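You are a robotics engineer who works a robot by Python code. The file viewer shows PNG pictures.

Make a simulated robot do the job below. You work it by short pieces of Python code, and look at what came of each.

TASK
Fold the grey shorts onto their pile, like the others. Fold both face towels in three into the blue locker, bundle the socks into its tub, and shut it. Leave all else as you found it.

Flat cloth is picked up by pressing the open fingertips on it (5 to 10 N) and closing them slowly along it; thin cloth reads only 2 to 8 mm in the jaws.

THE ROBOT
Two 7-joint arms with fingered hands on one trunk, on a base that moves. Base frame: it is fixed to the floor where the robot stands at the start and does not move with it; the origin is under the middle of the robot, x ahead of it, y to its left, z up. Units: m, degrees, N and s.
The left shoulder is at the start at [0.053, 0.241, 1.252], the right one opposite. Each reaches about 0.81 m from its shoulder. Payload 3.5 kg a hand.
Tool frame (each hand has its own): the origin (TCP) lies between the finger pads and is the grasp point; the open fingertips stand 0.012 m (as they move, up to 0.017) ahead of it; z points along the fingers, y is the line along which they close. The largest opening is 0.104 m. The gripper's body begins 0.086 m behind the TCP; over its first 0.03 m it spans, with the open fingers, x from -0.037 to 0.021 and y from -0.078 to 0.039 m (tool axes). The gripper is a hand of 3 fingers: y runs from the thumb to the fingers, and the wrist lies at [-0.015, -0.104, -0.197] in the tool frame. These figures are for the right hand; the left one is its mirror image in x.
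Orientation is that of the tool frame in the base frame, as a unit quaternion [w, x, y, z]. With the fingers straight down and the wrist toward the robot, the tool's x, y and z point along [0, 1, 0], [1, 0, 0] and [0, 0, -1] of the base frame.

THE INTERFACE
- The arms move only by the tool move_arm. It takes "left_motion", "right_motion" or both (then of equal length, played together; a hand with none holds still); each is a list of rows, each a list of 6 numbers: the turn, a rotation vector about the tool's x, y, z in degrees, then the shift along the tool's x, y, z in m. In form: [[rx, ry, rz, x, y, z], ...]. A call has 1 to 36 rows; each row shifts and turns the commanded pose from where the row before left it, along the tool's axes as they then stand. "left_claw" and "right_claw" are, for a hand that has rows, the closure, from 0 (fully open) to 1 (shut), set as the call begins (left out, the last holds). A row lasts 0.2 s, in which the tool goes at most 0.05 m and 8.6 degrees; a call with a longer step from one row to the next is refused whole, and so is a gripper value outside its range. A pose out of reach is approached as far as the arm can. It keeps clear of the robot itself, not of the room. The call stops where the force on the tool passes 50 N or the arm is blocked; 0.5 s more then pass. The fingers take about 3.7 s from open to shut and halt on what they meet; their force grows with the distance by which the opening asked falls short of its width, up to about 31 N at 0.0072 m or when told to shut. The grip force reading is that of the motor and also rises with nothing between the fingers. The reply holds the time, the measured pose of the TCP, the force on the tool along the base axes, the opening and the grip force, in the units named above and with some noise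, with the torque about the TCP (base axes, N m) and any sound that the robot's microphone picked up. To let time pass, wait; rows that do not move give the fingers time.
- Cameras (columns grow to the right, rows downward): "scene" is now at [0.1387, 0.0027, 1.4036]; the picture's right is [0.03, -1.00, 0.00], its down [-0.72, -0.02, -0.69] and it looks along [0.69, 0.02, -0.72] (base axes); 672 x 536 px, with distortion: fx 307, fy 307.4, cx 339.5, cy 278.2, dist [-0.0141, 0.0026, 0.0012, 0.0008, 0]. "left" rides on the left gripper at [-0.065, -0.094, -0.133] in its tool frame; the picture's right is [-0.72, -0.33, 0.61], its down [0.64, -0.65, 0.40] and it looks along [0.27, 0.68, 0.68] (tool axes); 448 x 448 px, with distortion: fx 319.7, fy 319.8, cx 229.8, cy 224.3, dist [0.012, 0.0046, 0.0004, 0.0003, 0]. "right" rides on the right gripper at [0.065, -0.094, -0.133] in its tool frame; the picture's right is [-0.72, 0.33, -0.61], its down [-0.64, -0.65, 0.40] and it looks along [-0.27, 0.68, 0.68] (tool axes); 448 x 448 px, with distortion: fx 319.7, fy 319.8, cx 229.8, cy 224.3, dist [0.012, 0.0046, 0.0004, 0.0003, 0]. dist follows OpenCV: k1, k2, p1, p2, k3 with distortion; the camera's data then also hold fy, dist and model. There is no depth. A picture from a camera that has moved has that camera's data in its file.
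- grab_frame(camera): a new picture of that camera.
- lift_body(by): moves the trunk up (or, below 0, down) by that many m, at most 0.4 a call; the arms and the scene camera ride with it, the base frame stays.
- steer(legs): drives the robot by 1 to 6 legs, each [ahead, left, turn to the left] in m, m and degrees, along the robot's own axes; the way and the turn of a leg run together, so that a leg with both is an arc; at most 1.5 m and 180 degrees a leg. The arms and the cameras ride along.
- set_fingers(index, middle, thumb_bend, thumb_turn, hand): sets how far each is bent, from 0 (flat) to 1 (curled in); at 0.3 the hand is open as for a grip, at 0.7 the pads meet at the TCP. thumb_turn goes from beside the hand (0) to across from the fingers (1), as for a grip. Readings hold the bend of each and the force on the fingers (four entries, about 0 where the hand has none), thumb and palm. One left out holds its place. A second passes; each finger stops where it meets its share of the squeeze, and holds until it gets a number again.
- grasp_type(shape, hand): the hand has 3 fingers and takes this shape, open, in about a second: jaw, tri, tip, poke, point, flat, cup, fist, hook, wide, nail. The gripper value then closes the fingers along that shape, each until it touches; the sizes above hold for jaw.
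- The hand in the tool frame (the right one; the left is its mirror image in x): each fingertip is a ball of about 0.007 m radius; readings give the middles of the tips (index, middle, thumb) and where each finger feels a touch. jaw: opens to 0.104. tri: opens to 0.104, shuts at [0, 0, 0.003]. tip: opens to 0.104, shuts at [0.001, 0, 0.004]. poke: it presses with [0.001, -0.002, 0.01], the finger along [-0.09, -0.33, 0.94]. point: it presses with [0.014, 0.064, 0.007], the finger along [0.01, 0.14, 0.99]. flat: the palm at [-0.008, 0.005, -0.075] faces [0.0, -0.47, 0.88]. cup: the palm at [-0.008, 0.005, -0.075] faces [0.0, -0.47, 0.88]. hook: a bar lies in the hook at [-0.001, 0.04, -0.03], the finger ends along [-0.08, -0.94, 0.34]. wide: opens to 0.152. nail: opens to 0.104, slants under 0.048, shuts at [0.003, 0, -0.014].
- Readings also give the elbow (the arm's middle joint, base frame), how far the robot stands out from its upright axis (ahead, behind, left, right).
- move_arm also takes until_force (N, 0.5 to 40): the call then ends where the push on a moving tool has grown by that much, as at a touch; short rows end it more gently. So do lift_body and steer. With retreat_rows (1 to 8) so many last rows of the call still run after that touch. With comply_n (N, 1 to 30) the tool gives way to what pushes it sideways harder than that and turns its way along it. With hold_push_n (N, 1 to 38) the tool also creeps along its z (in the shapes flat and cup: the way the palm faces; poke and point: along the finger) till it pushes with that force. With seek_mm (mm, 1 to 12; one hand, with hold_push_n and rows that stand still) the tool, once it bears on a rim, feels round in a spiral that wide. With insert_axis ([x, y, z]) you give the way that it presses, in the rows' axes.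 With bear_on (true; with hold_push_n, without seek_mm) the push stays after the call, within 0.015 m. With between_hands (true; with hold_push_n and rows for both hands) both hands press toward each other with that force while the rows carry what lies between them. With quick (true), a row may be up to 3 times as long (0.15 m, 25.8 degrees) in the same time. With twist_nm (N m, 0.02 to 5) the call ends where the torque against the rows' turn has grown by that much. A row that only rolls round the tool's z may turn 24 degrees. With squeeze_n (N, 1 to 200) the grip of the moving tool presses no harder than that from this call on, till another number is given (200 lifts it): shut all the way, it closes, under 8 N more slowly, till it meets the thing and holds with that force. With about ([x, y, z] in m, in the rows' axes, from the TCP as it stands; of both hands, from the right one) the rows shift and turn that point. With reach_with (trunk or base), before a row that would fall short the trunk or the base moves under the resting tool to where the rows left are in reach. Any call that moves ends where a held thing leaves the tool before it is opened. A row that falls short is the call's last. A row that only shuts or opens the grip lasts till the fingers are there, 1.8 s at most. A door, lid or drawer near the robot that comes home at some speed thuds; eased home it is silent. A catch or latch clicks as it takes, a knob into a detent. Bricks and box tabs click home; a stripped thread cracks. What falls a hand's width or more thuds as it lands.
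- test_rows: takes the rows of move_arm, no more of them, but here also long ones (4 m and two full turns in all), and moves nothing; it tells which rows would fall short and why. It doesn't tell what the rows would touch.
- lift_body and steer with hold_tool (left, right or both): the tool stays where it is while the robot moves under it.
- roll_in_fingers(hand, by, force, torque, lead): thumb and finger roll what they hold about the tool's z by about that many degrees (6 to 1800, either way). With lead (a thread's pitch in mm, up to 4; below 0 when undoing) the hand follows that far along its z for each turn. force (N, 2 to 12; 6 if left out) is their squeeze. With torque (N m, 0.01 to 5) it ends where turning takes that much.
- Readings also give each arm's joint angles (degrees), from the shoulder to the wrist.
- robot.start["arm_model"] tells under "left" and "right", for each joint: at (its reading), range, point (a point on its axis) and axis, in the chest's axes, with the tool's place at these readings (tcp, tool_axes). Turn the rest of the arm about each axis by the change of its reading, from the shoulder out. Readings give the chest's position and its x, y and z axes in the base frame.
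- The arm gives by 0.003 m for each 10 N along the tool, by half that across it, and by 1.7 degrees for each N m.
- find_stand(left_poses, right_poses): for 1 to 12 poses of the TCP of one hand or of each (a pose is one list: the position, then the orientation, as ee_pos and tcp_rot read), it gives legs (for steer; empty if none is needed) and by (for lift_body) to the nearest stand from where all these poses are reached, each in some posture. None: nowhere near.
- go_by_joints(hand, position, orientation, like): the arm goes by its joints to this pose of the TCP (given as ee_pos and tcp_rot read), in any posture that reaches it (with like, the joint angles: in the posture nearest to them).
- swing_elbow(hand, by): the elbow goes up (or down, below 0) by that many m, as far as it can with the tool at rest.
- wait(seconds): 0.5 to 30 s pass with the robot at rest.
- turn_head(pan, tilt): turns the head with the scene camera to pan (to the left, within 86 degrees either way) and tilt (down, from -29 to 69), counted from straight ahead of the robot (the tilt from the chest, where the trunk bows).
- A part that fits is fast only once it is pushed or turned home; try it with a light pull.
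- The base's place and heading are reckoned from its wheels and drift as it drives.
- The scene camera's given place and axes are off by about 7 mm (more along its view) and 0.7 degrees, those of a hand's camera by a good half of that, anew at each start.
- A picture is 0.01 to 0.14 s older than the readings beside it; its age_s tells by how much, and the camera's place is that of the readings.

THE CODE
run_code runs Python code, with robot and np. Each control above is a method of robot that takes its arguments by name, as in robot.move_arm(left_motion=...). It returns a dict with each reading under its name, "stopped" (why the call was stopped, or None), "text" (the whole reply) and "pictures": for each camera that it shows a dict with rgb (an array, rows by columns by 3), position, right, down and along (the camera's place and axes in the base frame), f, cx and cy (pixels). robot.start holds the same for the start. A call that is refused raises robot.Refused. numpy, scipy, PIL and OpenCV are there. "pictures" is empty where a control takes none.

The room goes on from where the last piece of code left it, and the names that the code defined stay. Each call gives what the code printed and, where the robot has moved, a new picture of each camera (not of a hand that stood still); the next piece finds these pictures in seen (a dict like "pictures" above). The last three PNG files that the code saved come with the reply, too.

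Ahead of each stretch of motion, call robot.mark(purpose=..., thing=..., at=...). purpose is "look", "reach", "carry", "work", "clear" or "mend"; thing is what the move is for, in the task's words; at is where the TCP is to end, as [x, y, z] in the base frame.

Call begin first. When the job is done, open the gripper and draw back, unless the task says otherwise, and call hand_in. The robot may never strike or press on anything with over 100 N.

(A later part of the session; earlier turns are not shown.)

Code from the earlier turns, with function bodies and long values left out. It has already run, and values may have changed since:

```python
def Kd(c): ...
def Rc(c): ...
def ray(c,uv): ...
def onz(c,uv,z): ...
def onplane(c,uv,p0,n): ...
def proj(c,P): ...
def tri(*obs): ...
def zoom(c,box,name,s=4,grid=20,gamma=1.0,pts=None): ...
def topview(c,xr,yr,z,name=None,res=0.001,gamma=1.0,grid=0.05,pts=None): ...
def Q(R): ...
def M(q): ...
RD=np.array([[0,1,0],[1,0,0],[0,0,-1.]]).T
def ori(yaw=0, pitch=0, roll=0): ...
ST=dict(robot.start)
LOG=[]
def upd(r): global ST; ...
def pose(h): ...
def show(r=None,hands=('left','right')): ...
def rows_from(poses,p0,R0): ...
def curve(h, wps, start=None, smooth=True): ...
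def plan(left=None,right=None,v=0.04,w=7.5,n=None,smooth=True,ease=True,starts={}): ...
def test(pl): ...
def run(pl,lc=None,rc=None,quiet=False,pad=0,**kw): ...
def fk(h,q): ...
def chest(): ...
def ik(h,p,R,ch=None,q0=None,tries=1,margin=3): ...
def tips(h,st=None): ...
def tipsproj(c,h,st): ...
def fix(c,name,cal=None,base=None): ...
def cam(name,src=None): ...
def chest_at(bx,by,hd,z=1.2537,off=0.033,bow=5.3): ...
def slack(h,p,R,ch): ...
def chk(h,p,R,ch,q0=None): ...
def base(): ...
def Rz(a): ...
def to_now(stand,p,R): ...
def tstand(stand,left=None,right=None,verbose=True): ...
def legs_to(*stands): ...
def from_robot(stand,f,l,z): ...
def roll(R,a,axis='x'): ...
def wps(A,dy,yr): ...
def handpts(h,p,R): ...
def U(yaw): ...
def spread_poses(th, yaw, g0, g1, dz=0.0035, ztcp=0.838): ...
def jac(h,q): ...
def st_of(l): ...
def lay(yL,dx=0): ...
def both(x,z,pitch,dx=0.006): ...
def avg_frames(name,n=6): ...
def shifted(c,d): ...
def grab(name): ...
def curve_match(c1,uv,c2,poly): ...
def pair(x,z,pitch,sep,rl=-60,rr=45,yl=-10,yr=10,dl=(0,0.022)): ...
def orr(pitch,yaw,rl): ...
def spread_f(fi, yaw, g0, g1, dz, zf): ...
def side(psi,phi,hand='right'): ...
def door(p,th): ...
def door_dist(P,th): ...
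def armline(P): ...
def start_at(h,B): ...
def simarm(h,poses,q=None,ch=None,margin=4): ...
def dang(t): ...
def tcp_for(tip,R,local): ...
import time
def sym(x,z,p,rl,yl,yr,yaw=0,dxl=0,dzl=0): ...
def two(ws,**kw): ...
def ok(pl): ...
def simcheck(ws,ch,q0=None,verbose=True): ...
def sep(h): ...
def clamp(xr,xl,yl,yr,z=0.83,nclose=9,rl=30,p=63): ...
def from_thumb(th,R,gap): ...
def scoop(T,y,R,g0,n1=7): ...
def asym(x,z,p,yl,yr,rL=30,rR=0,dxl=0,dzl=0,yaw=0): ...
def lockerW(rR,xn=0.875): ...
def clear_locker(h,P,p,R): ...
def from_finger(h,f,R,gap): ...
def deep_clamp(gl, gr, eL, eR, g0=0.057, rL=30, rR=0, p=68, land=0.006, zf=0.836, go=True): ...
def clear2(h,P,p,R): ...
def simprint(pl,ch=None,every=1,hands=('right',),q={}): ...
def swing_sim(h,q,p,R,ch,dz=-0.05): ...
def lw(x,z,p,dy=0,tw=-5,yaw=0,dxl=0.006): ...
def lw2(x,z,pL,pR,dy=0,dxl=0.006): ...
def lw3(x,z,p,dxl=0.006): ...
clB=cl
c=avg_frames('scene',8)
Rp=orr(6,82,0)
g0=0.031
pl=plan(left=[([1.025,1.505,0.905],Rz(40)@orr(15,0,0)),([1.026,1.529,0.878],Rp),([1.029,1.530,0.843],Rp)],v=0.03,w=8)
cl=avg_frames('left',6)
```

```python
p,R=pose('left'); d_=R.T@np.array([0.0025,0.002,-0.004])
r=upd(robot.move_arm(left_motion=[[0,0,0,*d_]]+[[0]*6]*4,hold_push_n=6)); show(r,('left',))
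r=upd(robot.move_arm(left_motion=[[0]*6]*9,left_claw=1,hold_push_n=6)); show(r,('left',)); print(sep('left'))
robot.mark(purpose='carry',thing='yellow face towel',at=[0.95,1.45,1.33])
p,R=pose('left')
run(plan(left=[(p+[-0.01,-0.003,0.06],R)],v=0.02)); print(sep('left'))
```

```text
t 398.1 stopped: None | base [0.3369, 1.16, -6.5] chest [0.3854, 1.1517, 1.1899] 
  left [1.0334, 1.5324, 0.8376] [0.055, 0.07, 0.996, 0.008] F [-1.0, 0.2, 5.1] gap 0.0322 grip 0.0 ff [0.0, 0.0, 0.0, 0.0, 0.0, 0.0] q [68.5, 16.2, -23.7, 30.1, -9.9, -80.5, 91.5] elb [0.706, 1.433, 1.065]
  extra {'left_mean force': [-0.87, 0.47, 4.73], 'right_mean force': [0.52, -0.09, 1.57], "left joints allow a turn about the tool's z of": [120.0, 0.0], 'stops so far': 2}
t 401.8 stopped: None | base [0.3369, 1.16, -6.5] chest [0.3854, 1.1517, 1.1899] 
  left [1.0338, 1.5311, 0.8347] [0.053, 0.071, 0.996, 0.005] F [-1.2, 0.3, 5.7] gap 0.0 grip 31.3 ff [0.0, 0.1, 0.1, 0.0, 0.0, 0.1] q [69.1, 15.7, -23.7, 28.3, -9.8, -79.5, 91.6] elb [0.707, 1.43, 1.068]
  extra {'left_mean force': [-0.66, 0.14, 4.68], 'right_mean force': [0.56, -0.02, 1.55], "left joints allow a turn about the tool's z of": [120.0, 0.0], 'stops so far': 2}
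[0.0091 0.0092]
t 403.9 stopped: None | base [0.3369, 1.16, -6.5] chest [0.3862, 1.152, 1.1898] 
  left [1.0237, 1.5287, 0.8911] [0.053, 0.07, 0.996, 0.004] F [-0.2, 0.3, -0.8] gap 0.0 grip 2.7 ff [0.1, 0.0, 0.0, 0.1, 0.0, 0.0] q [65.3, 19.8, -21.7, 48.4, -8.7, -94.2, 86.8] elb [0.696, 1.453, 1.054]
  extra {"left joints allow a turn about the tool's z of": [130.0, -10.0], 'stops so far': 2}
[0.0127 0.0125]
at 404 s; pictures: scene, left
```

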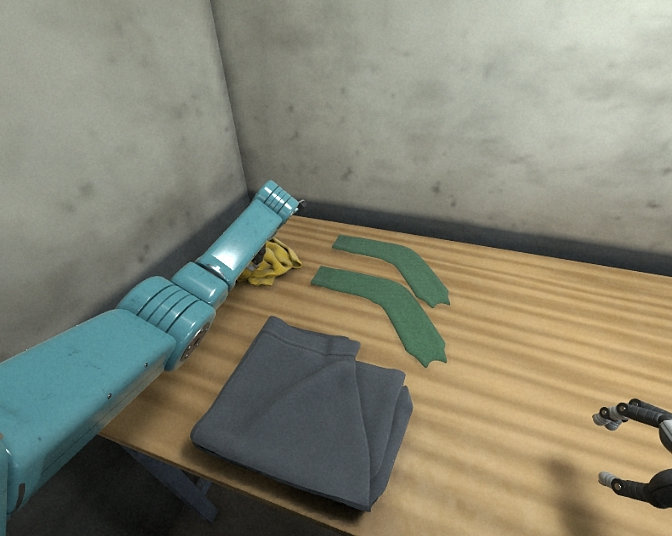

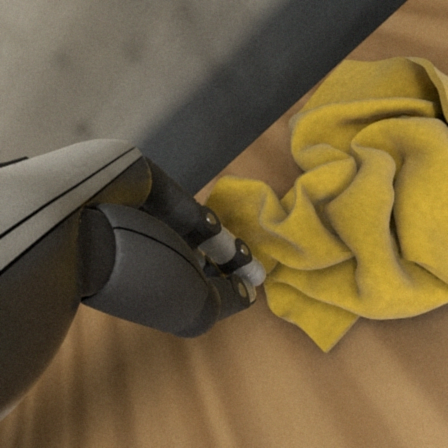

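```python
cl=avg_frames('left',8)
topview(cl,(0.96,1.2),(1.44,1.68),0.826,'b.png',res=0.00025,grid=0.02,gamma=0.7)
zoom(cl,(190,150,448,380),'a.png',s=4,gamma=0.7)
for L in LOG:
    if 'left_ee_pos' in L and (109<L['time']<117 or 180<L['time']<185): print(L['time'],L['left_ee_pos'],L['left_finger_gap'],L['left_force'],L['left_finger forces'],L['left_fingertips'])
```

```text
110.2 [0.8199, 1.5103, 0.8412] 0.0535 [-0.4, 0.4, -0.8] [0.1, 0.1, 0.1, 0.0, 0.0, 0.0] [[-0.0063, 0.0339, 0.0046], [0.0109, 0.0338, 0.0045], [-0.0006, -0.0351, 0.0028]]
111.1 [0.8211, 1.5098, 0.8334] 0.0538 [-0.5, 0.7, 6.4] [0.1, 0.0, 0.0, 0.1, 6.5, 0.0] [[-0.0063, 0.0339, 0.0046], [0.0109, 0.0338, 0.0045], [-0.0006, -0.0351, 0.0028]]
115.9 [0.8211, 1.5097, 0.834] 0.0 [-1.3, 0.1, 5.5] [0.0, 0.1, 0.0, 0.0, 6.5, 0.0] [[-0.0062, 0.0011, 0.0045], [0.0107, -0.0035, 0.0033], [0.0004, -0.0123, 0.0035]]
181.2 [0.7686, 0.9139, 0.8339] 0.0417 [-0.3, 0.8, 5.8] [0.3, 0.1, 0.0, 0.0, 0.0, 0.0] [[-0.0064, 0.0276, 0.0043], [0.0112, 0.0282, 0.0038], [-0.0005, -0.0291, 0.0034]]
181.8 [0.7684, 0.914, 0.8339] 0.0417 [0.0, 0.6, 5.4] [0.1, 0.0, 0.0, 0.0, 0.0, 0.0] [[-0.0064, 0.0276, 0.0043], [0.0112, 0.0282, 0.0038], [-0.0005, -0.0291, 0.0034]]
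184.1 [0.7519, 0.9137, 0.8351] 0.0 [1.1, -0.7, 6.8] [0.1, 0.0, 0.0, 0.0, 0.1, 0.1] [[-0.0064, 0.0027, 0.0044], [0.0122, 0.002, 0.0018], [0.0004, -0.0127, 0.0031]]
at 404 s; pictures: b.png, a.png
```

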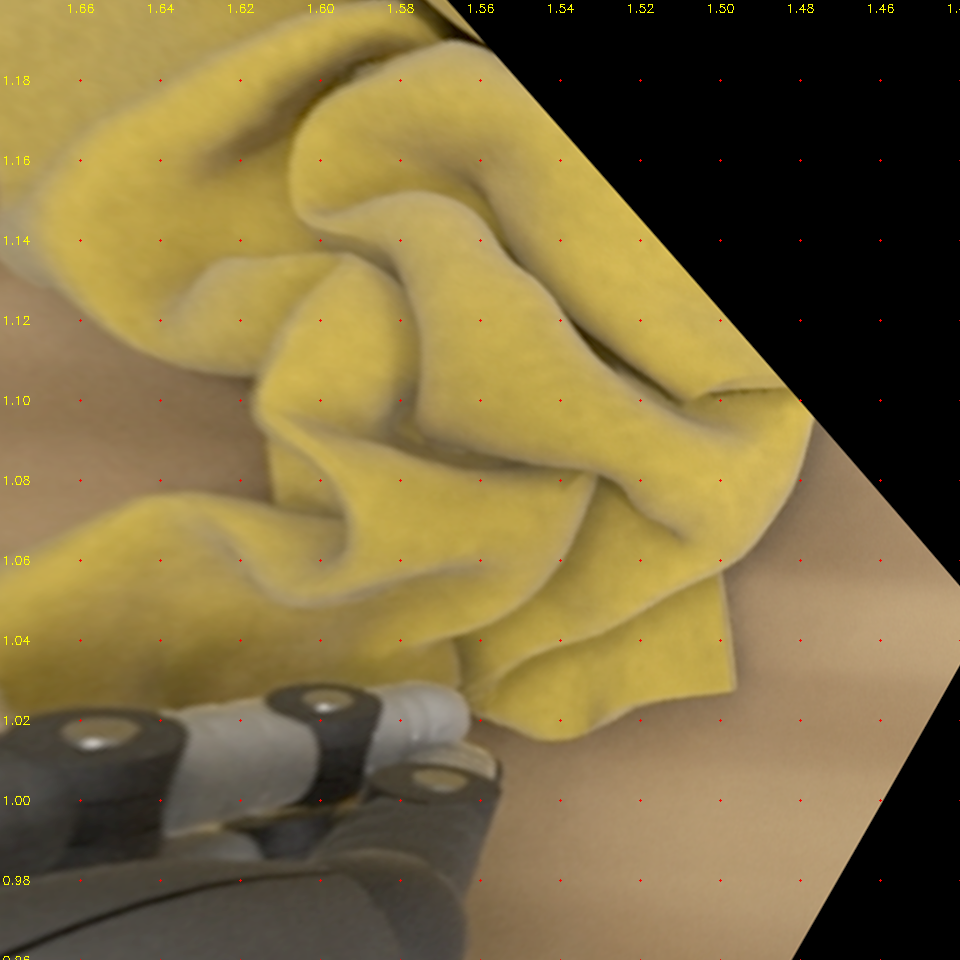

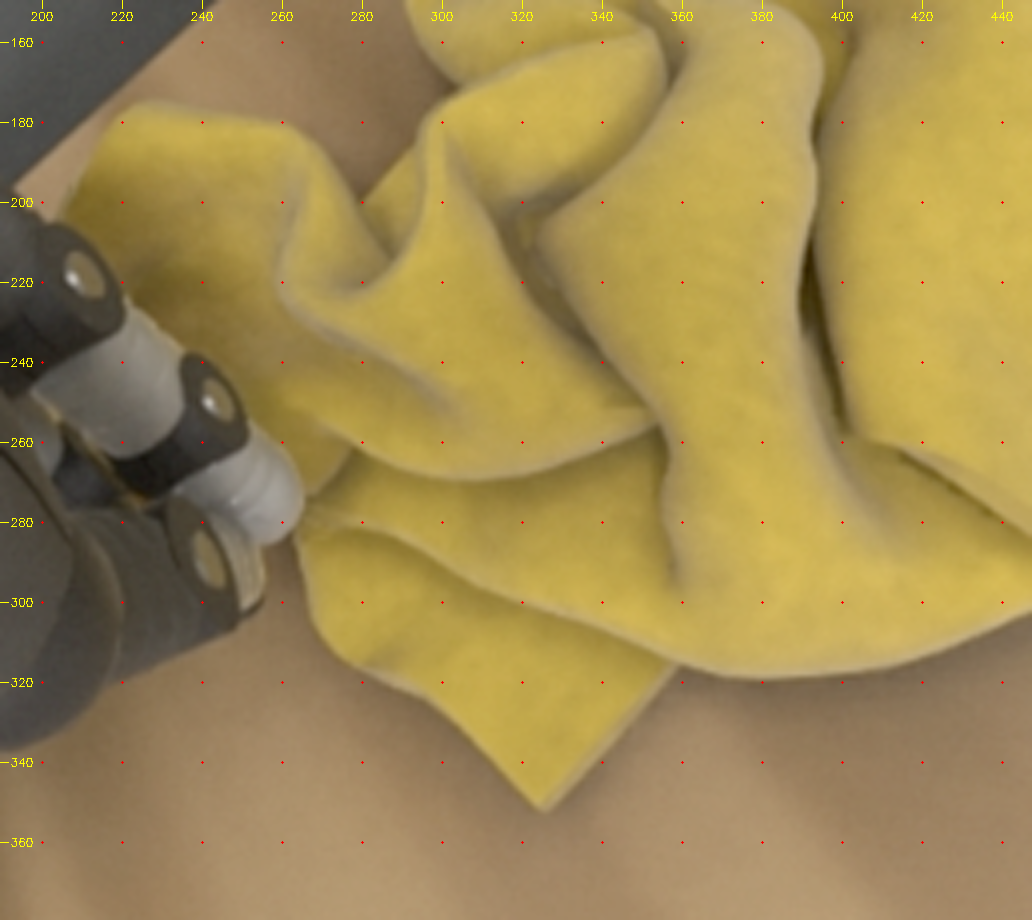

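```python
g0=0.046; Rp=ori(68,7); th=np.array([1.026,1.484,0.84])
p1=from_thumb(th,Rp,g0)
pl=plan(left=[(p1+[-0.004,-0.004,0.03],Rp),(p1,Rp)],v=0.02,w=6)
print(slack('left',p1-[0,0,0.012],Rp,chest()))
if ok(pl):
    robot.mark(purpose='mend',thing='yellow face towel',at=[1.03,1.495,0.834])
    run({'left':([[0]*6]*4+pl['left'][0],None)},lc=1-g0/0.104,quiet=True)
    r=upd(robot.move_arm(left_motion=[[0]*6]*6,hold_push_n=8)); show(r,('left',)); print(tips('left').round(4))
```

```text
0.569791580924011
6 rows: every row is in reach
t 408.5 stopped: None | base [0.3369, 1.16, -6.5] chest [0.3852, 1.1515, 1.19] 
  left [1.0379, 1.5131, 0.8405] [0.015, 0.191, 0.979, 0.066] F [-1.6, -0.4, 6.6] gap 0.0462 grip 0.2 ff [0.1, 0.1, 0.0, 0.1, 0.1, 0.1] q [65.4, 15.7, -28.3, 36.8, -12.2, -80.4, 81.6] elb [0.699, 1.429, 1.05]
  extra {'left_mean force': [-0.89, 0.14, 3.42], 'right_mean force': [0.55, -0.14, 1.53], "left joints allow a turn about the tool's z of": [110.0, 0.0], 'stops so far': 2}
[[1.0549 1.5387 0.8406]
 [1.0393 1.5451 0.8411]
 [1.0263 1.4848 0.8339]]
at 409 s; pictures: scene, left
```

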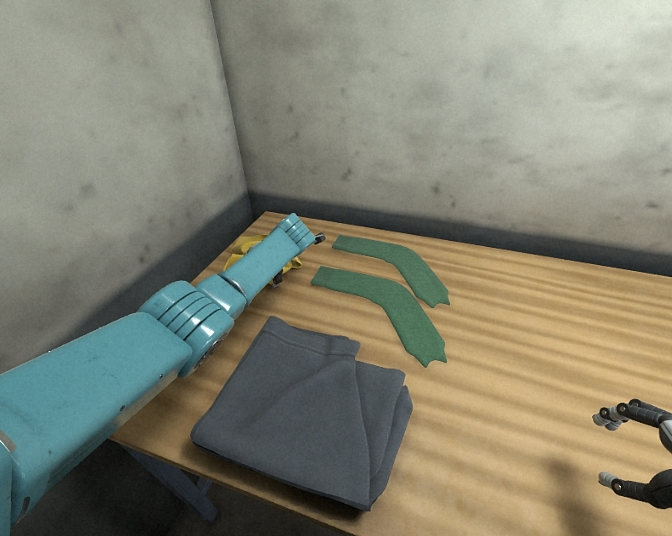

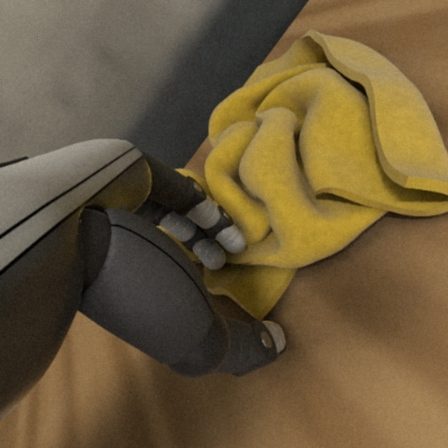

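```python
p,R=pose('left'); f=tips('left')[:2].mean(0)
R2=ori(68,12); p2=f+[0,0,-0.0005]-R2@(R.T@(f-p))
r=upd(robot.move_arm(left_motion=rows_from([(p2,R2)],p,R)+[[0]*6]*3,hold_push_n=9)); show(r,('left',)); print(tips('left').round(4))
r=upd(robot.move_arm(left_motion=[[0,0,0,0,-0.002,0]]*8+[[0]*6]*4,left_claw=1,hold_push_n=8)); show(r,('left',)); print(sep('left'))
p,R=pose('left')
robot.mark(purpose='carry',thing='yellow face towel',at=[0.95,1.45,1.33])
run(plan(left=[(p+[-0.01,0.0,0.06],R)],v=0.02)); print(sep('left'))
```

```text
t 409.8 stopped: None | base [0.3369, 1.16, -6.5] chest [0.3849, 1.1514, 1.1899] 
  left [1.038, 1.5117, 0.8393] [0.021, 0.19, 0.977, 0.097] F [-1.4, 0.4, 10.8] gap 0.0459 grip 0.1 ff [0.0, 0.1, 0.1, 0.1, 7.3, 0.0] q [64.3, 15.2, -30.2, 37.5, -15.1, -80.6, 84.2] elb [0.696, 1.426, 1.044]
  extra {'left_mean force': [-1.51, 0.02, 10.11], 'left_touch': [None, None, [-0.0042, -0.0337, 0.0124]], 'right_mean force': [0.57, -0.16, 1.52], "left joints allow a turn about the tool's z of": [110.0, 0.0], 'stops so far': 2}
[[1.0551 1.5381 0.8414]
 [1.0394 1.5436 0.8418]
 [1.027  1.4852 0.8309]]
t 412.6 stopped: None | base [0.3368, 1.16, -6.5] chest [0.3852, 1.152, 1.1899] 
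  left [1.0321, 1.4997, 0.8348] [0.021, 0.189, 0.977, 0.1] F [0.8, 1.7, 5.2] gap 0.0 grip 31.4 ff [0.0, 0.0, 0.1, 0.0, 0.0, 0.0] q [62.4, 14.7, -30.4, 40.9, -15.8, -83.0, 85.3] elb [0.691, 1.424, 1.035]
  extra {'left_mean force': [0.37, 2.08, 8.44], 'right_mean force': [0.48, -0.12, 1.61], "left joints allow a turn about the tool's z of": [120.0, -10.0], 'stops so far': 2}
[0.016  0.0256]
t 414.2 stopped: None | base [0.3369, 1.16, -6.5] chest [0.3862, 1.152, 1.1898] 
  left [1.022, 1.499, 0.8902] [0.017, 0.19, 0.977, 0.096] F [-0.5, -0.2, -1.1] gap 0.0 grip 14.0 ff [0.0, 0.0, 0.0, 0.0, 0.0, 0.1] q [61.2, 18.4, -28.4, 56.3, -14.4, -94.6, 78.8] elb [0.687, 1.444, 1.033]
  extra {"left joints allow a turn about the tool's z of": [130.0, -20.0], 'stops so far': 2}
[0.0201 0.0275]
at 414 s; pictures: scene, left
```

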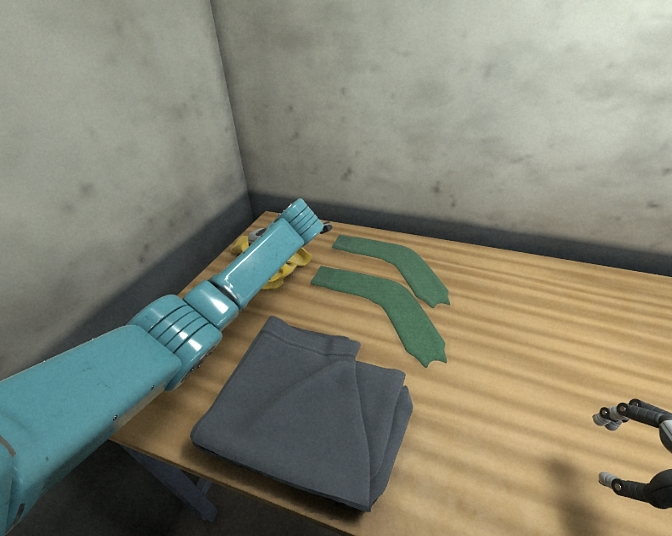

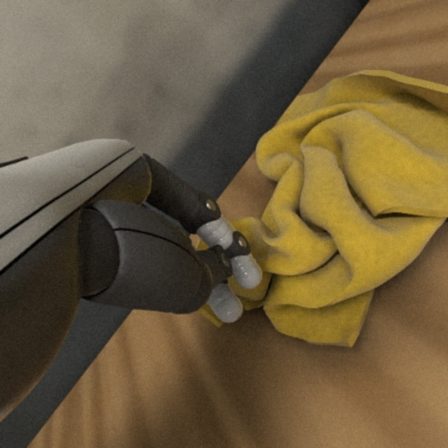

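```python
cl=avg_frames('left',8); clD=cl
topview(cl,(0.94,1.2),(1.42,1.68),0.826,'b.png',res=0.00025,grid=0.02,gamma=0.7)
zoom(cl,(190,60,448,380),'a.png',s=3,gamma=0.7)
print(cl['position'],ST['left_fingertips'])
```

```text
[1.0358 1.3676 0.9994] [[-0.0071, -0.0004, -0.0016], [0.0103, -0.0082, -0.0032], [0.0008, 0.0173, -0.0071]]
at 414 s; pictures: b.png, a.png
```

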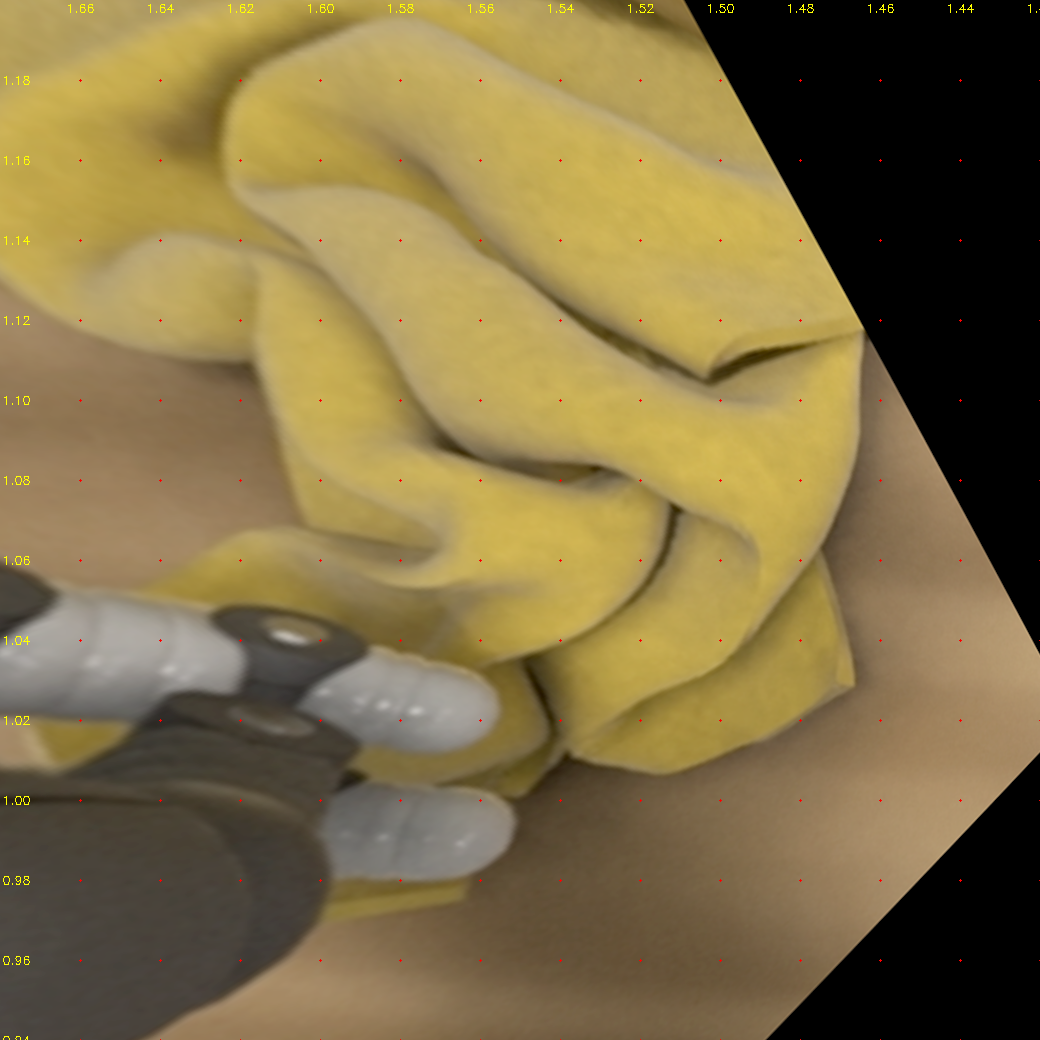

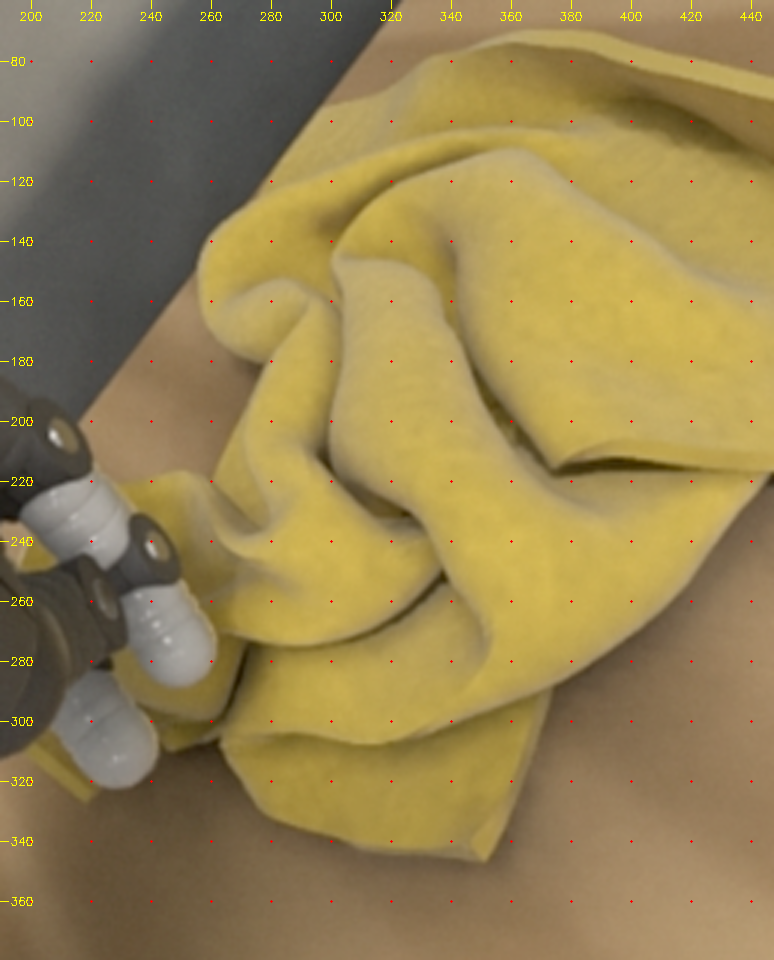

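```python
robot.mark(purpose='mend',thing='yellow face towel',at=[1.055,1.525,0.84])
g0=0.058; Rp=ori(20,12)
pl=plan(left=[([1.035,1.512,0.897],ori(40,12)),([1.048,1.523,0.885],Rp),([1.052,1.525,0.862],Rp)],n=11,w=7)
if ok(pl):
    run(pl,lc=1-g0/0.104,pad=2,quiet=True); T0=np.array(ST['left_torque']); F0=np.array(ST['left_force']); print(tips('left').round(4),F0,T0)
    r=upd(robot.move_arm(left_motion=[[0]*6]*10,hold_push_n=8)); show(r,('left',)); print(tips('left').round(4))
    p,R=pose('left'); dT=R.T@(np.array(ST['left_torque'])-T0); dF=R.T@(np.array(ST['left_force'])-F0); print(dF,dT,'load centre y',dT[0]/dF[2])
```

```text
11 rows: every row is in reach
[[1.0873 1.5315 0.8653]
 [1.081  1.5482 0.8647]
 [1.0184 1.5136 0.8503]] [ 0.   0.  -0.3] [ 0.   -0.04  0.01]
t 419.4 stopped: None | base [0.3369, 1.16, -6.5] chest [0.3853, 1.1516, 1.1897] 
  left [1.0565, 1.5265, 0.8421] [0.058, 0.571, 0.814, 0.086] F [-2.3, 0.1, 6.8] gap 0.0585 grip 0.1 ff [0.0, 0.0, 0.0, 0.0, 0.0, 0.0] q [50.4, 33.7, -27.2, 62.1, 13.9, -53.4, 39.0] elb [0.64, 1.524, 1.013]
  extra {'left_mean force': [-0.72, 0.55, 2.6], 'right_mean force': [0.53, 0.1, 1.58], "left joints allow a turn about the tool's z of": [60.0, -60.0], 'stops so far': 2}
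[[1.092  1.5331 0.8458]
 [1.0857 1.5499 0.8451]
 [1.022  1.5146 0.8311]]
[ 0.9047 -0.6179 -7.3831] [ 0.1971 -0.055   0.0403] load centre y -0.02669892955346089
at 419 s; pictures: scene, left
```

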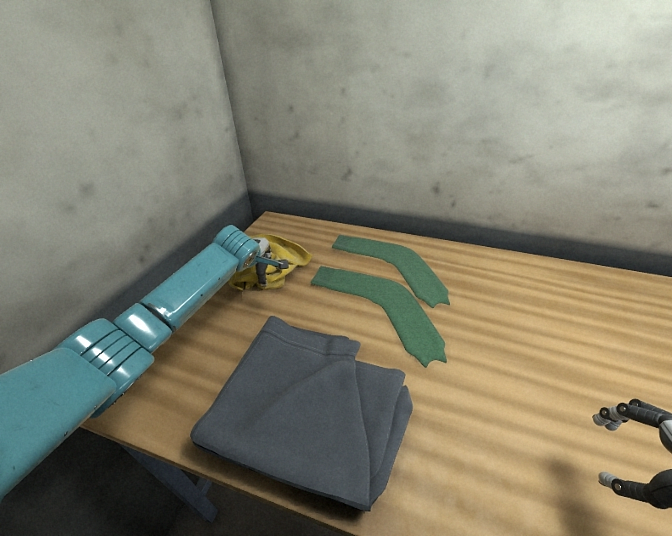

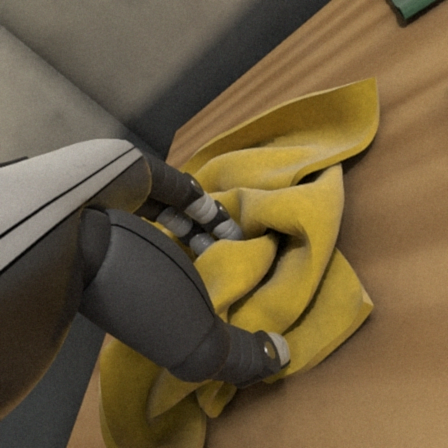

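```python
p,R=pose('left')
S=[(p,ori(20,12+0.8*i)) for i in range(1,12)]
r=upd(robot.move_arm(left_motion=rows_from(S,p,R)+[[0]*6]*3,left_claw=1,hold_push_n=8)); show(r,('left',)); print(sep('left'),ST['left_fingertips'])
p,R=pose('left')
robot.mark(purpose='carry',thing='yellow face towel',at=[0.95,1.45,1.3])
run(plan(left=[(p+[-0.01,0.0,0.08],R)],v=0.025)); print(sep('left'),ST['left_fingertips'])
```

```text
t 422.7 stopped: None | base [0.3369, 1.16, -6.5] chest [0.3854, 1.1516, 1.1897] 
  left [1.0583, 1.5266, 0.8405] [0.108, 0.561, 0.807, 0.15] F [-0.9, 1.2, 8.3] gap 0.007 grip 30.8 ff [0.0, 0.1, 0.1, 0.1, 0.0, 0.0] q [43.8, 33.8, -25.4, 67.7, 1.8, -46.9, 48.7] elb [0.619, 1.527, 0.993]
  extra {'left_mean force': [-1.03, 1.03, 7.14], 'right_mean force': [0.62, 0.2, 1.53], "left joints allow a turn about the tool's z of": [40.0, -70.0], 'stops so far': 2}
[0.0264 0.0273] [[-0.0071, 0.0091, 0.0034], [0.0097, 0.0102, 0.0047], [0.0015, -0.0158, 0.0027]]
t 424.3 stopped: None | base [0.3369, 1.16, -6.5] chest [0.3862, 1.152, 1.1896] 
  left [1.0473, 1.5272, 0.9148] [0.104, 0.562, 0.808, 0.147] F [-0.6, 0.7, -1.0] gap 0.0028 grip 31.0 ff [0.0, 0.2, 0.0, 0.0, 0.1, 0.0] q [45.3, 38.6, -23.0, 80.8, 8.5, -59.8, 44.1] elb [0.618, 1.55, 1.01]
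  extra {"left joints allow a turn about the tool's z of": [90.0, -90.0], 'stops so far': 2}
[0.0241 0.0259] [[-0.0061, 0.007, 0.005], [0.009, 0.0088, 0.0047], [0.0012, -0.0158, 0.0026]]
at 424 s; pictures: scene, left
```

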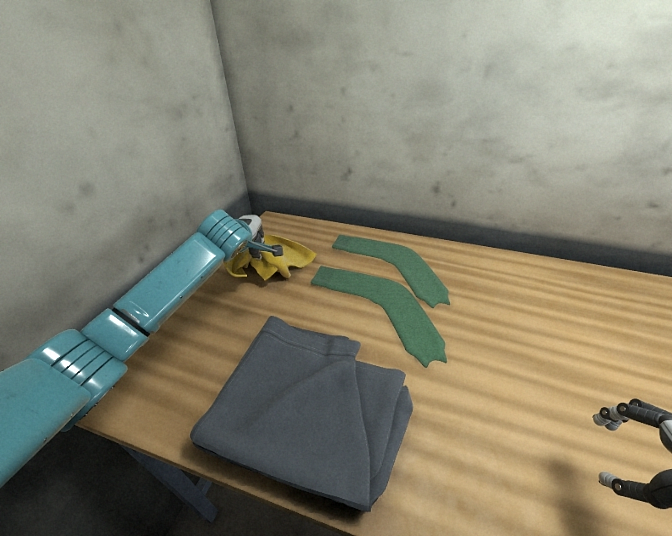

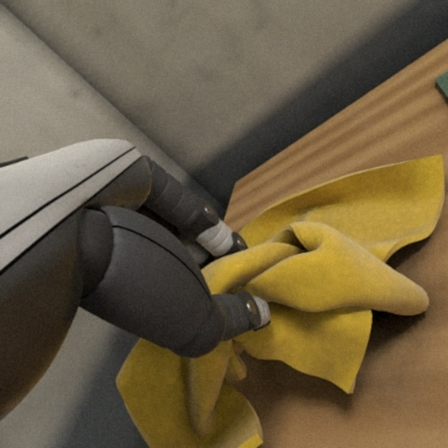

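```python
pl=plan(left=[([1.035,1.52,1.05],ori(15,30)),([1.0,1.50,1.16],ori(5,40)),([0.95,1.42,1.21],orr(42,0,-20))],v=0.035)
if ok(pl):
    run(pl)
    r=upd(robot.lift_body(by=0.06)); show(r)
c=avg_frames('scene',4)
```

```text
12 rows: every row is in reach
t 428.9 stopped: None | base [0.3369, 1.16, -6.5] chest [0.3865, 1.152, 1.189] 
  left [0.9498, 1.4202, 1.209] [0.363, 0.697, 0.603, 0.136] F [-0.5, 1.2, -1.4] gap 0.0 grip 31.1 ff [0.0, 0.0, 0.1, 0.0, 0.0, 0.0] q [49.2, 54.6, -4.9, 117.5, 48.7, -61.5, 35.9] elb [0.595, 1.617, 1.072]
  extra {"left joints allow a turn about the tool's z of": [190.0, -130.0], 'stops so far': 2}
t 430.2 stopped: None | base [0.337, 1.16, -6.5] chest [0.3705, 1.1537, 1.2491] 
  left [0.9502, 1.4199, 1.2681] [0.362, 0.697, 0.603, 0.134] F [0.0, 0.8, -1.3] gap 0.0 grip 31.2 ff [0.0, 0.0, 0.1, 0.0, 0.0, 0.0] q [49.2, 52.7, -7.5, 113.9, 47.9, -60.7, 34.1] elb [0.589, 1.611, 1.133]
  right [0.7483, 0.8885, 0.989] [0.011, 0.7, 0.672, 0.242] F [0.4, -0.2, 1.4] gap 0.0526 grip 0.0 ff [0.0, 0.0, 0.1, 0.0, 0.0, 0.0] q [-1.2, 41.3, -3.6, 137.3, 29.4, -58.5, 39.3] elb [0.345, 0.716, 1.018]
  extra {'stops so far': 2}
at 431 s; pictures: scene, right, left
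```

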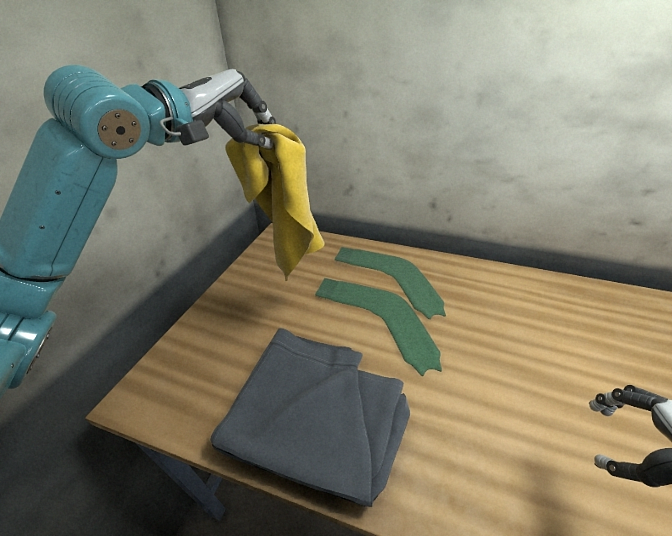

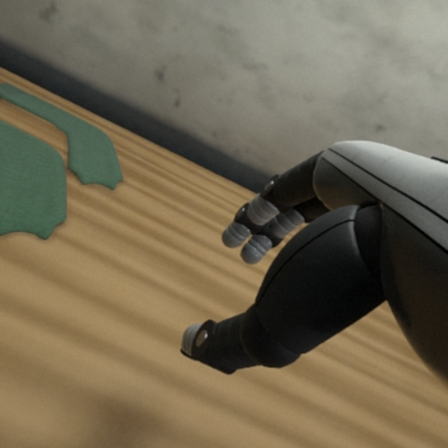

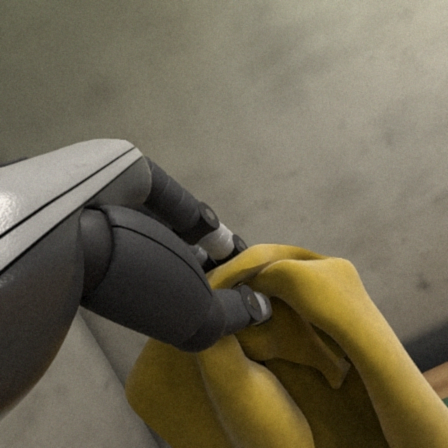

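```python
robot.mark(purpose='carry',thing='yellow face towel',at=[0.73,0.86,1.30])
r=upd(robot.steer(legs=legs_to((0.16,0.80,-1)))); show(r)
r=upd(robot.turn_head(pan=0,tilt=38))
pl=plan(left=[([0.73,0.86,1.31],orr(35,0,-35))],right=[([0.68,0.66,1.02],Rz(0)@roll(RD,55))],v=0.035)
if ok(pl): run(pl,pad=3)
```

```text
t 433.6 stopped: None | base [0.1635, 0.8048, -0.8] chest [0.1932, 0.8038, 1.2492] 
  left [0.7448, 1.1243, 1.269] [0.356, 0.668, 0.636, 0.152] F [-1.1, 1.1, -1.0] gap 0.0 grip 31.1 ff [0.1, 0.1, 0.1, 0.0, 0.0, 0.0] q [49.4, 52.7, -7.6, 113.9, 47.9, -60.8, 34.1] elb [0.368, 1.279, 1.133]
  right [0.5947, 0.5759, 0.9897] [0.0, 0.667, 0.705, 0.242] F [0.1, -0.4, 1.3] gap 0.0526 grip 0.1 ff [0.0, 0.0, 0.0, 0.0, 0.1, 0.0] q [-1.1, 41.3, -3.6, 137.4, 29.4, -58.5, 39.3] elb [0.21, 0.365, 1.018]
  extra {'stops so far': 2}
9 rows: every row is in reach
t 438.1 stopped: None | base [0.1633, 0.8043, -0.8] chest [0.1929, 0.8025, 1.2493] 
  left [0.7303, 0.861, 1.3097] [0.405, 0.708, 0.579, 0.001] F [0.3, 1.2, -2.0] gap 0.0 grip 30.9 ff [0.0, 0.0, 0.0, 0.0, 0.0, 0.0] q [70.5, 21.2, -28.5, 112.9, 34.5, -76.9, 53.8] elb [0.487, 1.136, 1.149]
  right [0.6801, 0.6602, 1.0205] [-0.327, 0.627, 0.627, 0.326] F [0.2, 1.2, 3.2] gap 0.0526 grip 0.2 ff [0.1, 0.0, 0.0, 0.0, 0.0, 0.1] q [26.6, 29.6, -12.3, 106.4, 64.3, -61.3, 39.9] elb [0.33, 0.416, 1.01]
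  extra {'left_mean force': [0.21, 1.12, -2.27], 'right_mean force': [0.02, 1.2, 2.89], "left joints allow a turn about the tool's z of": [200.0, -130.0], "right joints allow a turn about the tool's z of": [170.0, -120.0], 'stops so far': 2}
at 438 s; pictures: scene, right, left
```

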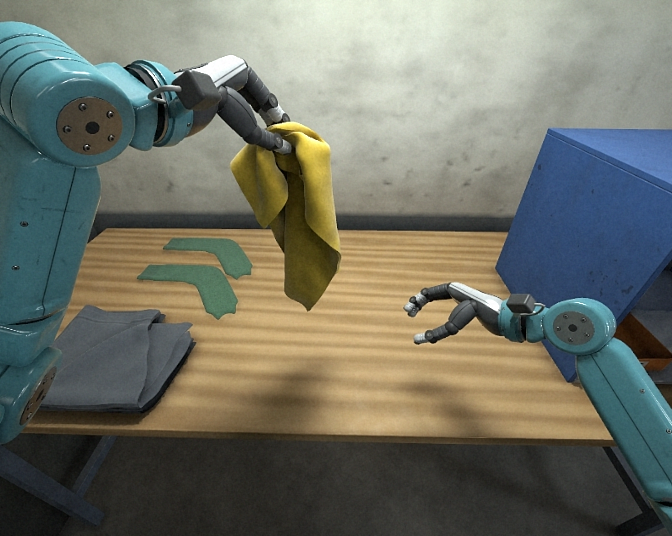

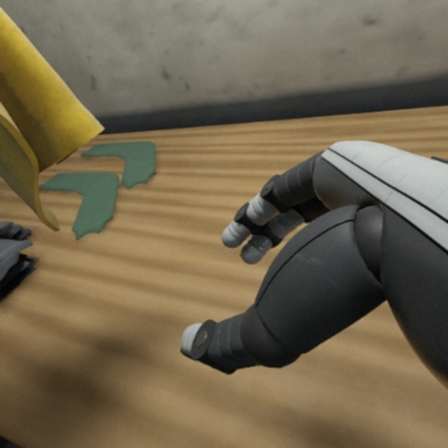

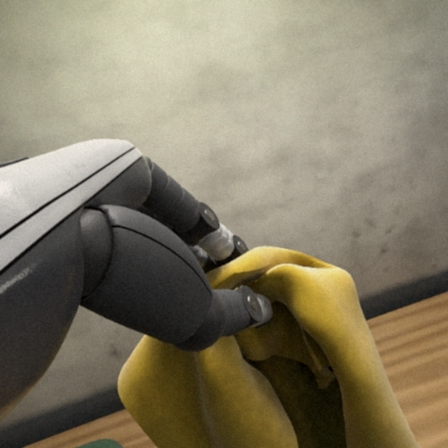

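```python
time.sleep(3)
c=avg_frames('scene',5); cr=avg_frames('right',5)
zoom(c,(220,110,380,330),'a.png',s=5,gamma=0.7)
zoom(cr,(0,0,160,260),'b.png',s=4,gamma=0.7)
```

```text
at 441 s; pictures: a.png, b.png
```

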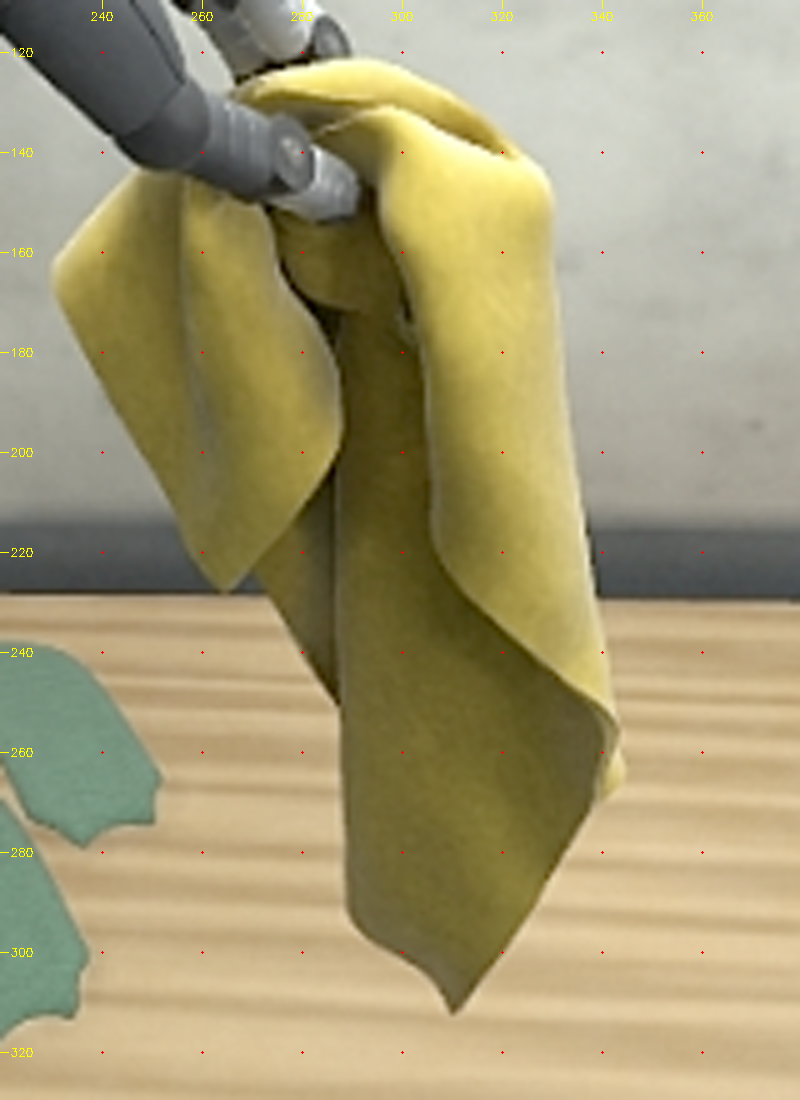

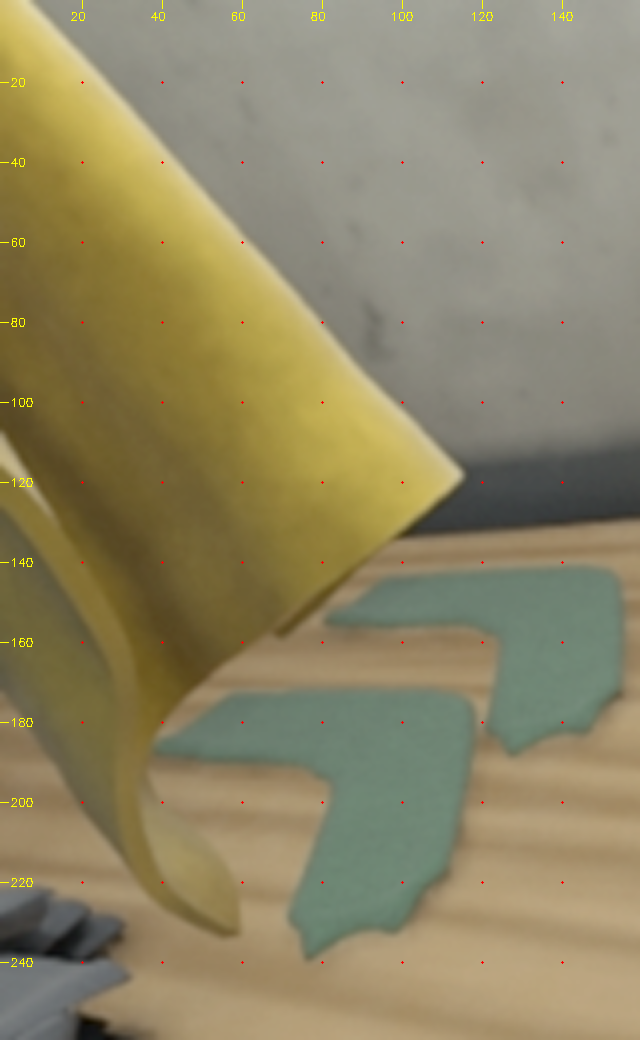

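```python
C,e=tri((c,(310.5,312)),(cr,(58.5,232.5))); print(C.round(4),e)
polyR=[(58.5,232.5),(42,224),(33,205),(32,175),(26,155),(12,135),(0,123)]
for uv in[(320,299),(330,284),(338,269),(342,257),(325,240)]: print('R',[np.round(x,3) for x in curve_match(c,uv,cr,polyR)])
polyL=[(58.5,232.5),(58,220),(50,207),(38,192),(20,185),(0,168)]
for uv in[(306,305),(298,299),(290,293)]: print('L',[np.round(x,3) for x in curve_match(c,uv,cr,polyL)])
print(tri((c,(344,266)),(cr,(115,118))))
```

```text
[0.7224 0.8432 1.0065] [[-0.0, -0.1], [-0.0, 0.1]]
R [array([0.71 , 0.824, 1.05 ]), array([ 33., 203.]), array([[-0.,  0.],
       [ 0., -0.]])]
R [array([0.715, 0.806, 1.079]), array([ 29., 165.]), array([[-0. ,  0.1],
       [ 0. , -0.2]])]
R [array([0.708, 0.793, 1.113]), array([  0., 123.]), array([[-0.2,  1. ],
       [ 0.2, -2.9]])]
R [array([0.712, 0.788, 1.122]), array([  0., 123.]), array([[ -1.2,   7.2],
       [  0.1, -20.8]])]
R [array([0.736, 0.816, 1.126]), array([  0., 123.]), array([[ -1.9,  13.9],
       [ -2.1, -36.6]])]
L [array([0.734, 0.852, 1.013]), array([ 57., 218.]), array([[-0.,  0.],
       [ 0., -0.]])]
L [array([0.744, 0.867, 1.019]), array([ 49., 206.]), array([[-0. ,  0.1],
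       [ 0. , -0.1]])]
L [array([0.752, 0.882, 1.028]), array([ 39., 194.]), array([[ 0., -0.],
       [-0.,  0.]])]
(array([0.7775, 0.7785, 1.0767]), [[0.8, -2.7], [-1.2, 6.7]])
at 441 s; pictures: none, as the robot has not moved
```

```python
Rg=Rz(-38)@roll(RD,128); G=np.array([0.7265,0.847,1.031])-0.004*Rg[:,2]
robot.mark(purpose='reach',thing='yellow face towel',at=G.round(3).tolist())
pl=plan(right=[(G-0.09*Rg[:,2]+[0,-0.02,0.02],Rz(-30)@roll(RD,110)),(G-0.045*Rg[:,2],Rg),(G,Rg)],v=0.03,w=8)
if ok(pl):
    run(pl,pad=1)
c=avg_frames('scene',3); cr=avg_frames('right',3)
zoom(c,(250,230,400,370),'a.png',s=6,gamma=0.7)
zoom(cr,(120,120,380,400),'b.png',s=3,gamma=0.7)
```

```text
13 rows: every row is in reach
t 445.1 stopped: None | base [0.1633, 0.8043, -0.8] chest [0.1926, 0.8024, 1.2496] 
  right [0.7243, 0.8447, 1.0281] [-0.396, 0.391, 0.193, 0.808] F [2.0, 1.8, 5.6] gap 0.0526 grip 0.1 ff [0.0, 0.1, 0.0, 0.0, 0.0, 0.0] q [36.3, -3.5, -61.8, 53.2, 67.6, 61.0, 68.7] elb [0.375, 0.603, 0.997]
  extra {"right joints allow a turn about the tool's z of": [160.0, -20.0], 'stops so far': 2}
at 446 s; pictures: scene, right, a.png, b.png
```

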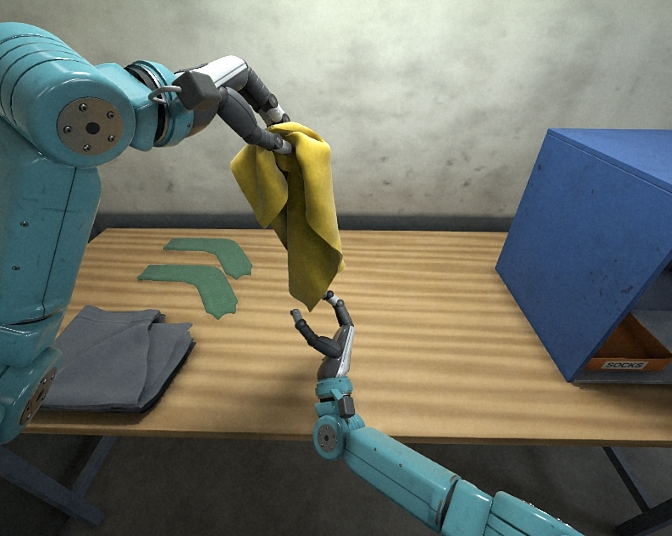

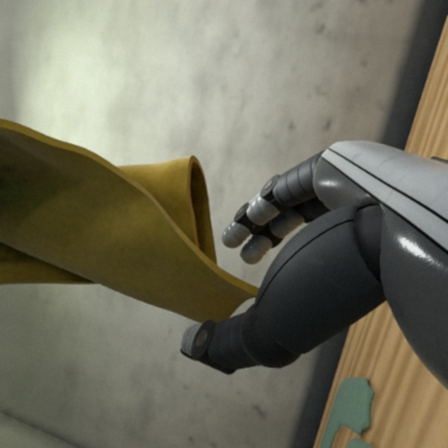

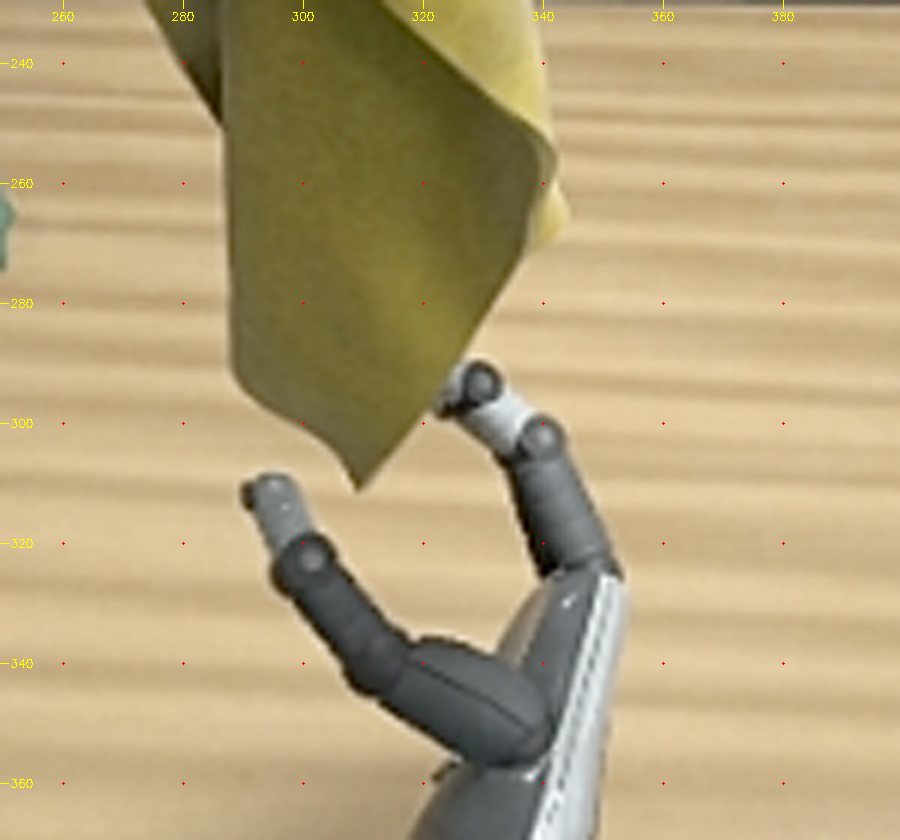

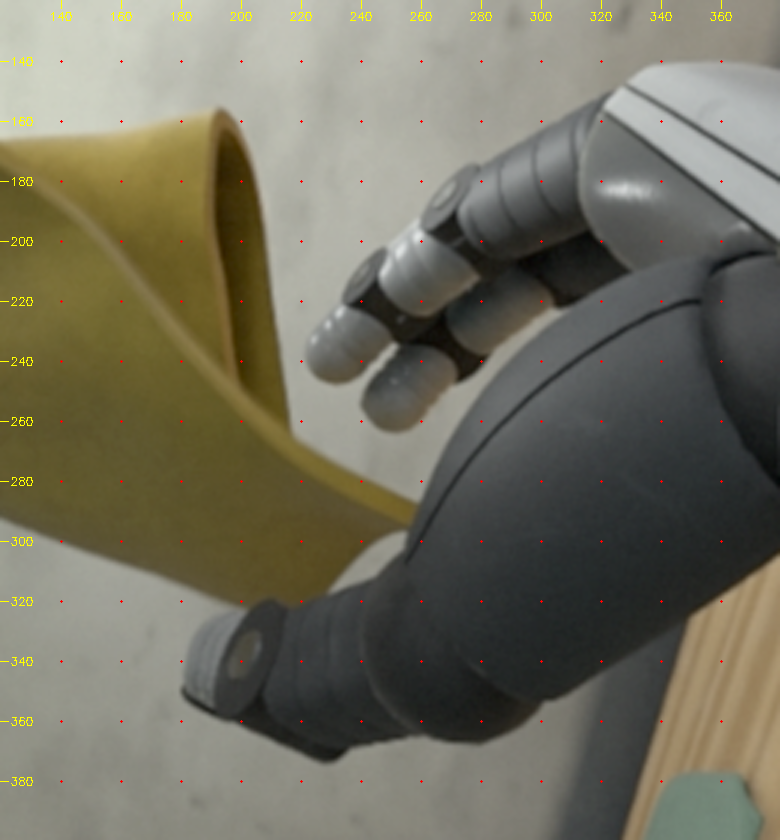

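```python
r=upd(robot.move_arm(right_motion=[[0,0,0,0,0,0.0015]]*2+[[0]*6]*10,right_claw=1)); show(r,('right',)); print(sep('right'),ST['right_fingertips'])
c=avg_frames('scene',3); cr=avg_frames('right',3)
zoom(c,(250,230,400,370),'a.png',s=6,gamma=0.7)
zoom(cr,(120,120,380,400),'b.png',s=3,gamma=0.7)
```

```text
t 448.8 stopped: None | base [0.1633, 0.8043, -0.8] chest [0.1929, 0.8025, 1.2494] 
  right [0.7254, 0.8463, 1.0296] [-0.395, 0.392, 0.193, 0.808] F [1.8, 2.1, 5.3] gap 0.0 grip 30.9 ff [0.0, 0.0, 0.1, 0.0, 0.0, 0.1] q [38.1, -2.8, -65.3, 53.3, 71.8, 62.6, 67.6] elb [0.382, 0.601, 1.001]
  extra {'left_mean force': [-0.19, 0.91, -2.53], 'right_mean force': [1.88, 2.0, 5.37], "right joints allow a turn about the tool's z of": [160.0, -20.0], 'stops so far': 2}
[0.013  0.0158] [[0.0064, 0.0041, 0.0056], [-0.0121, 0.0023, 0.0038], [0.0005, -0.0073, 0.0038]]
at 449 s; pictures: scene, right, a.png, b.png
```

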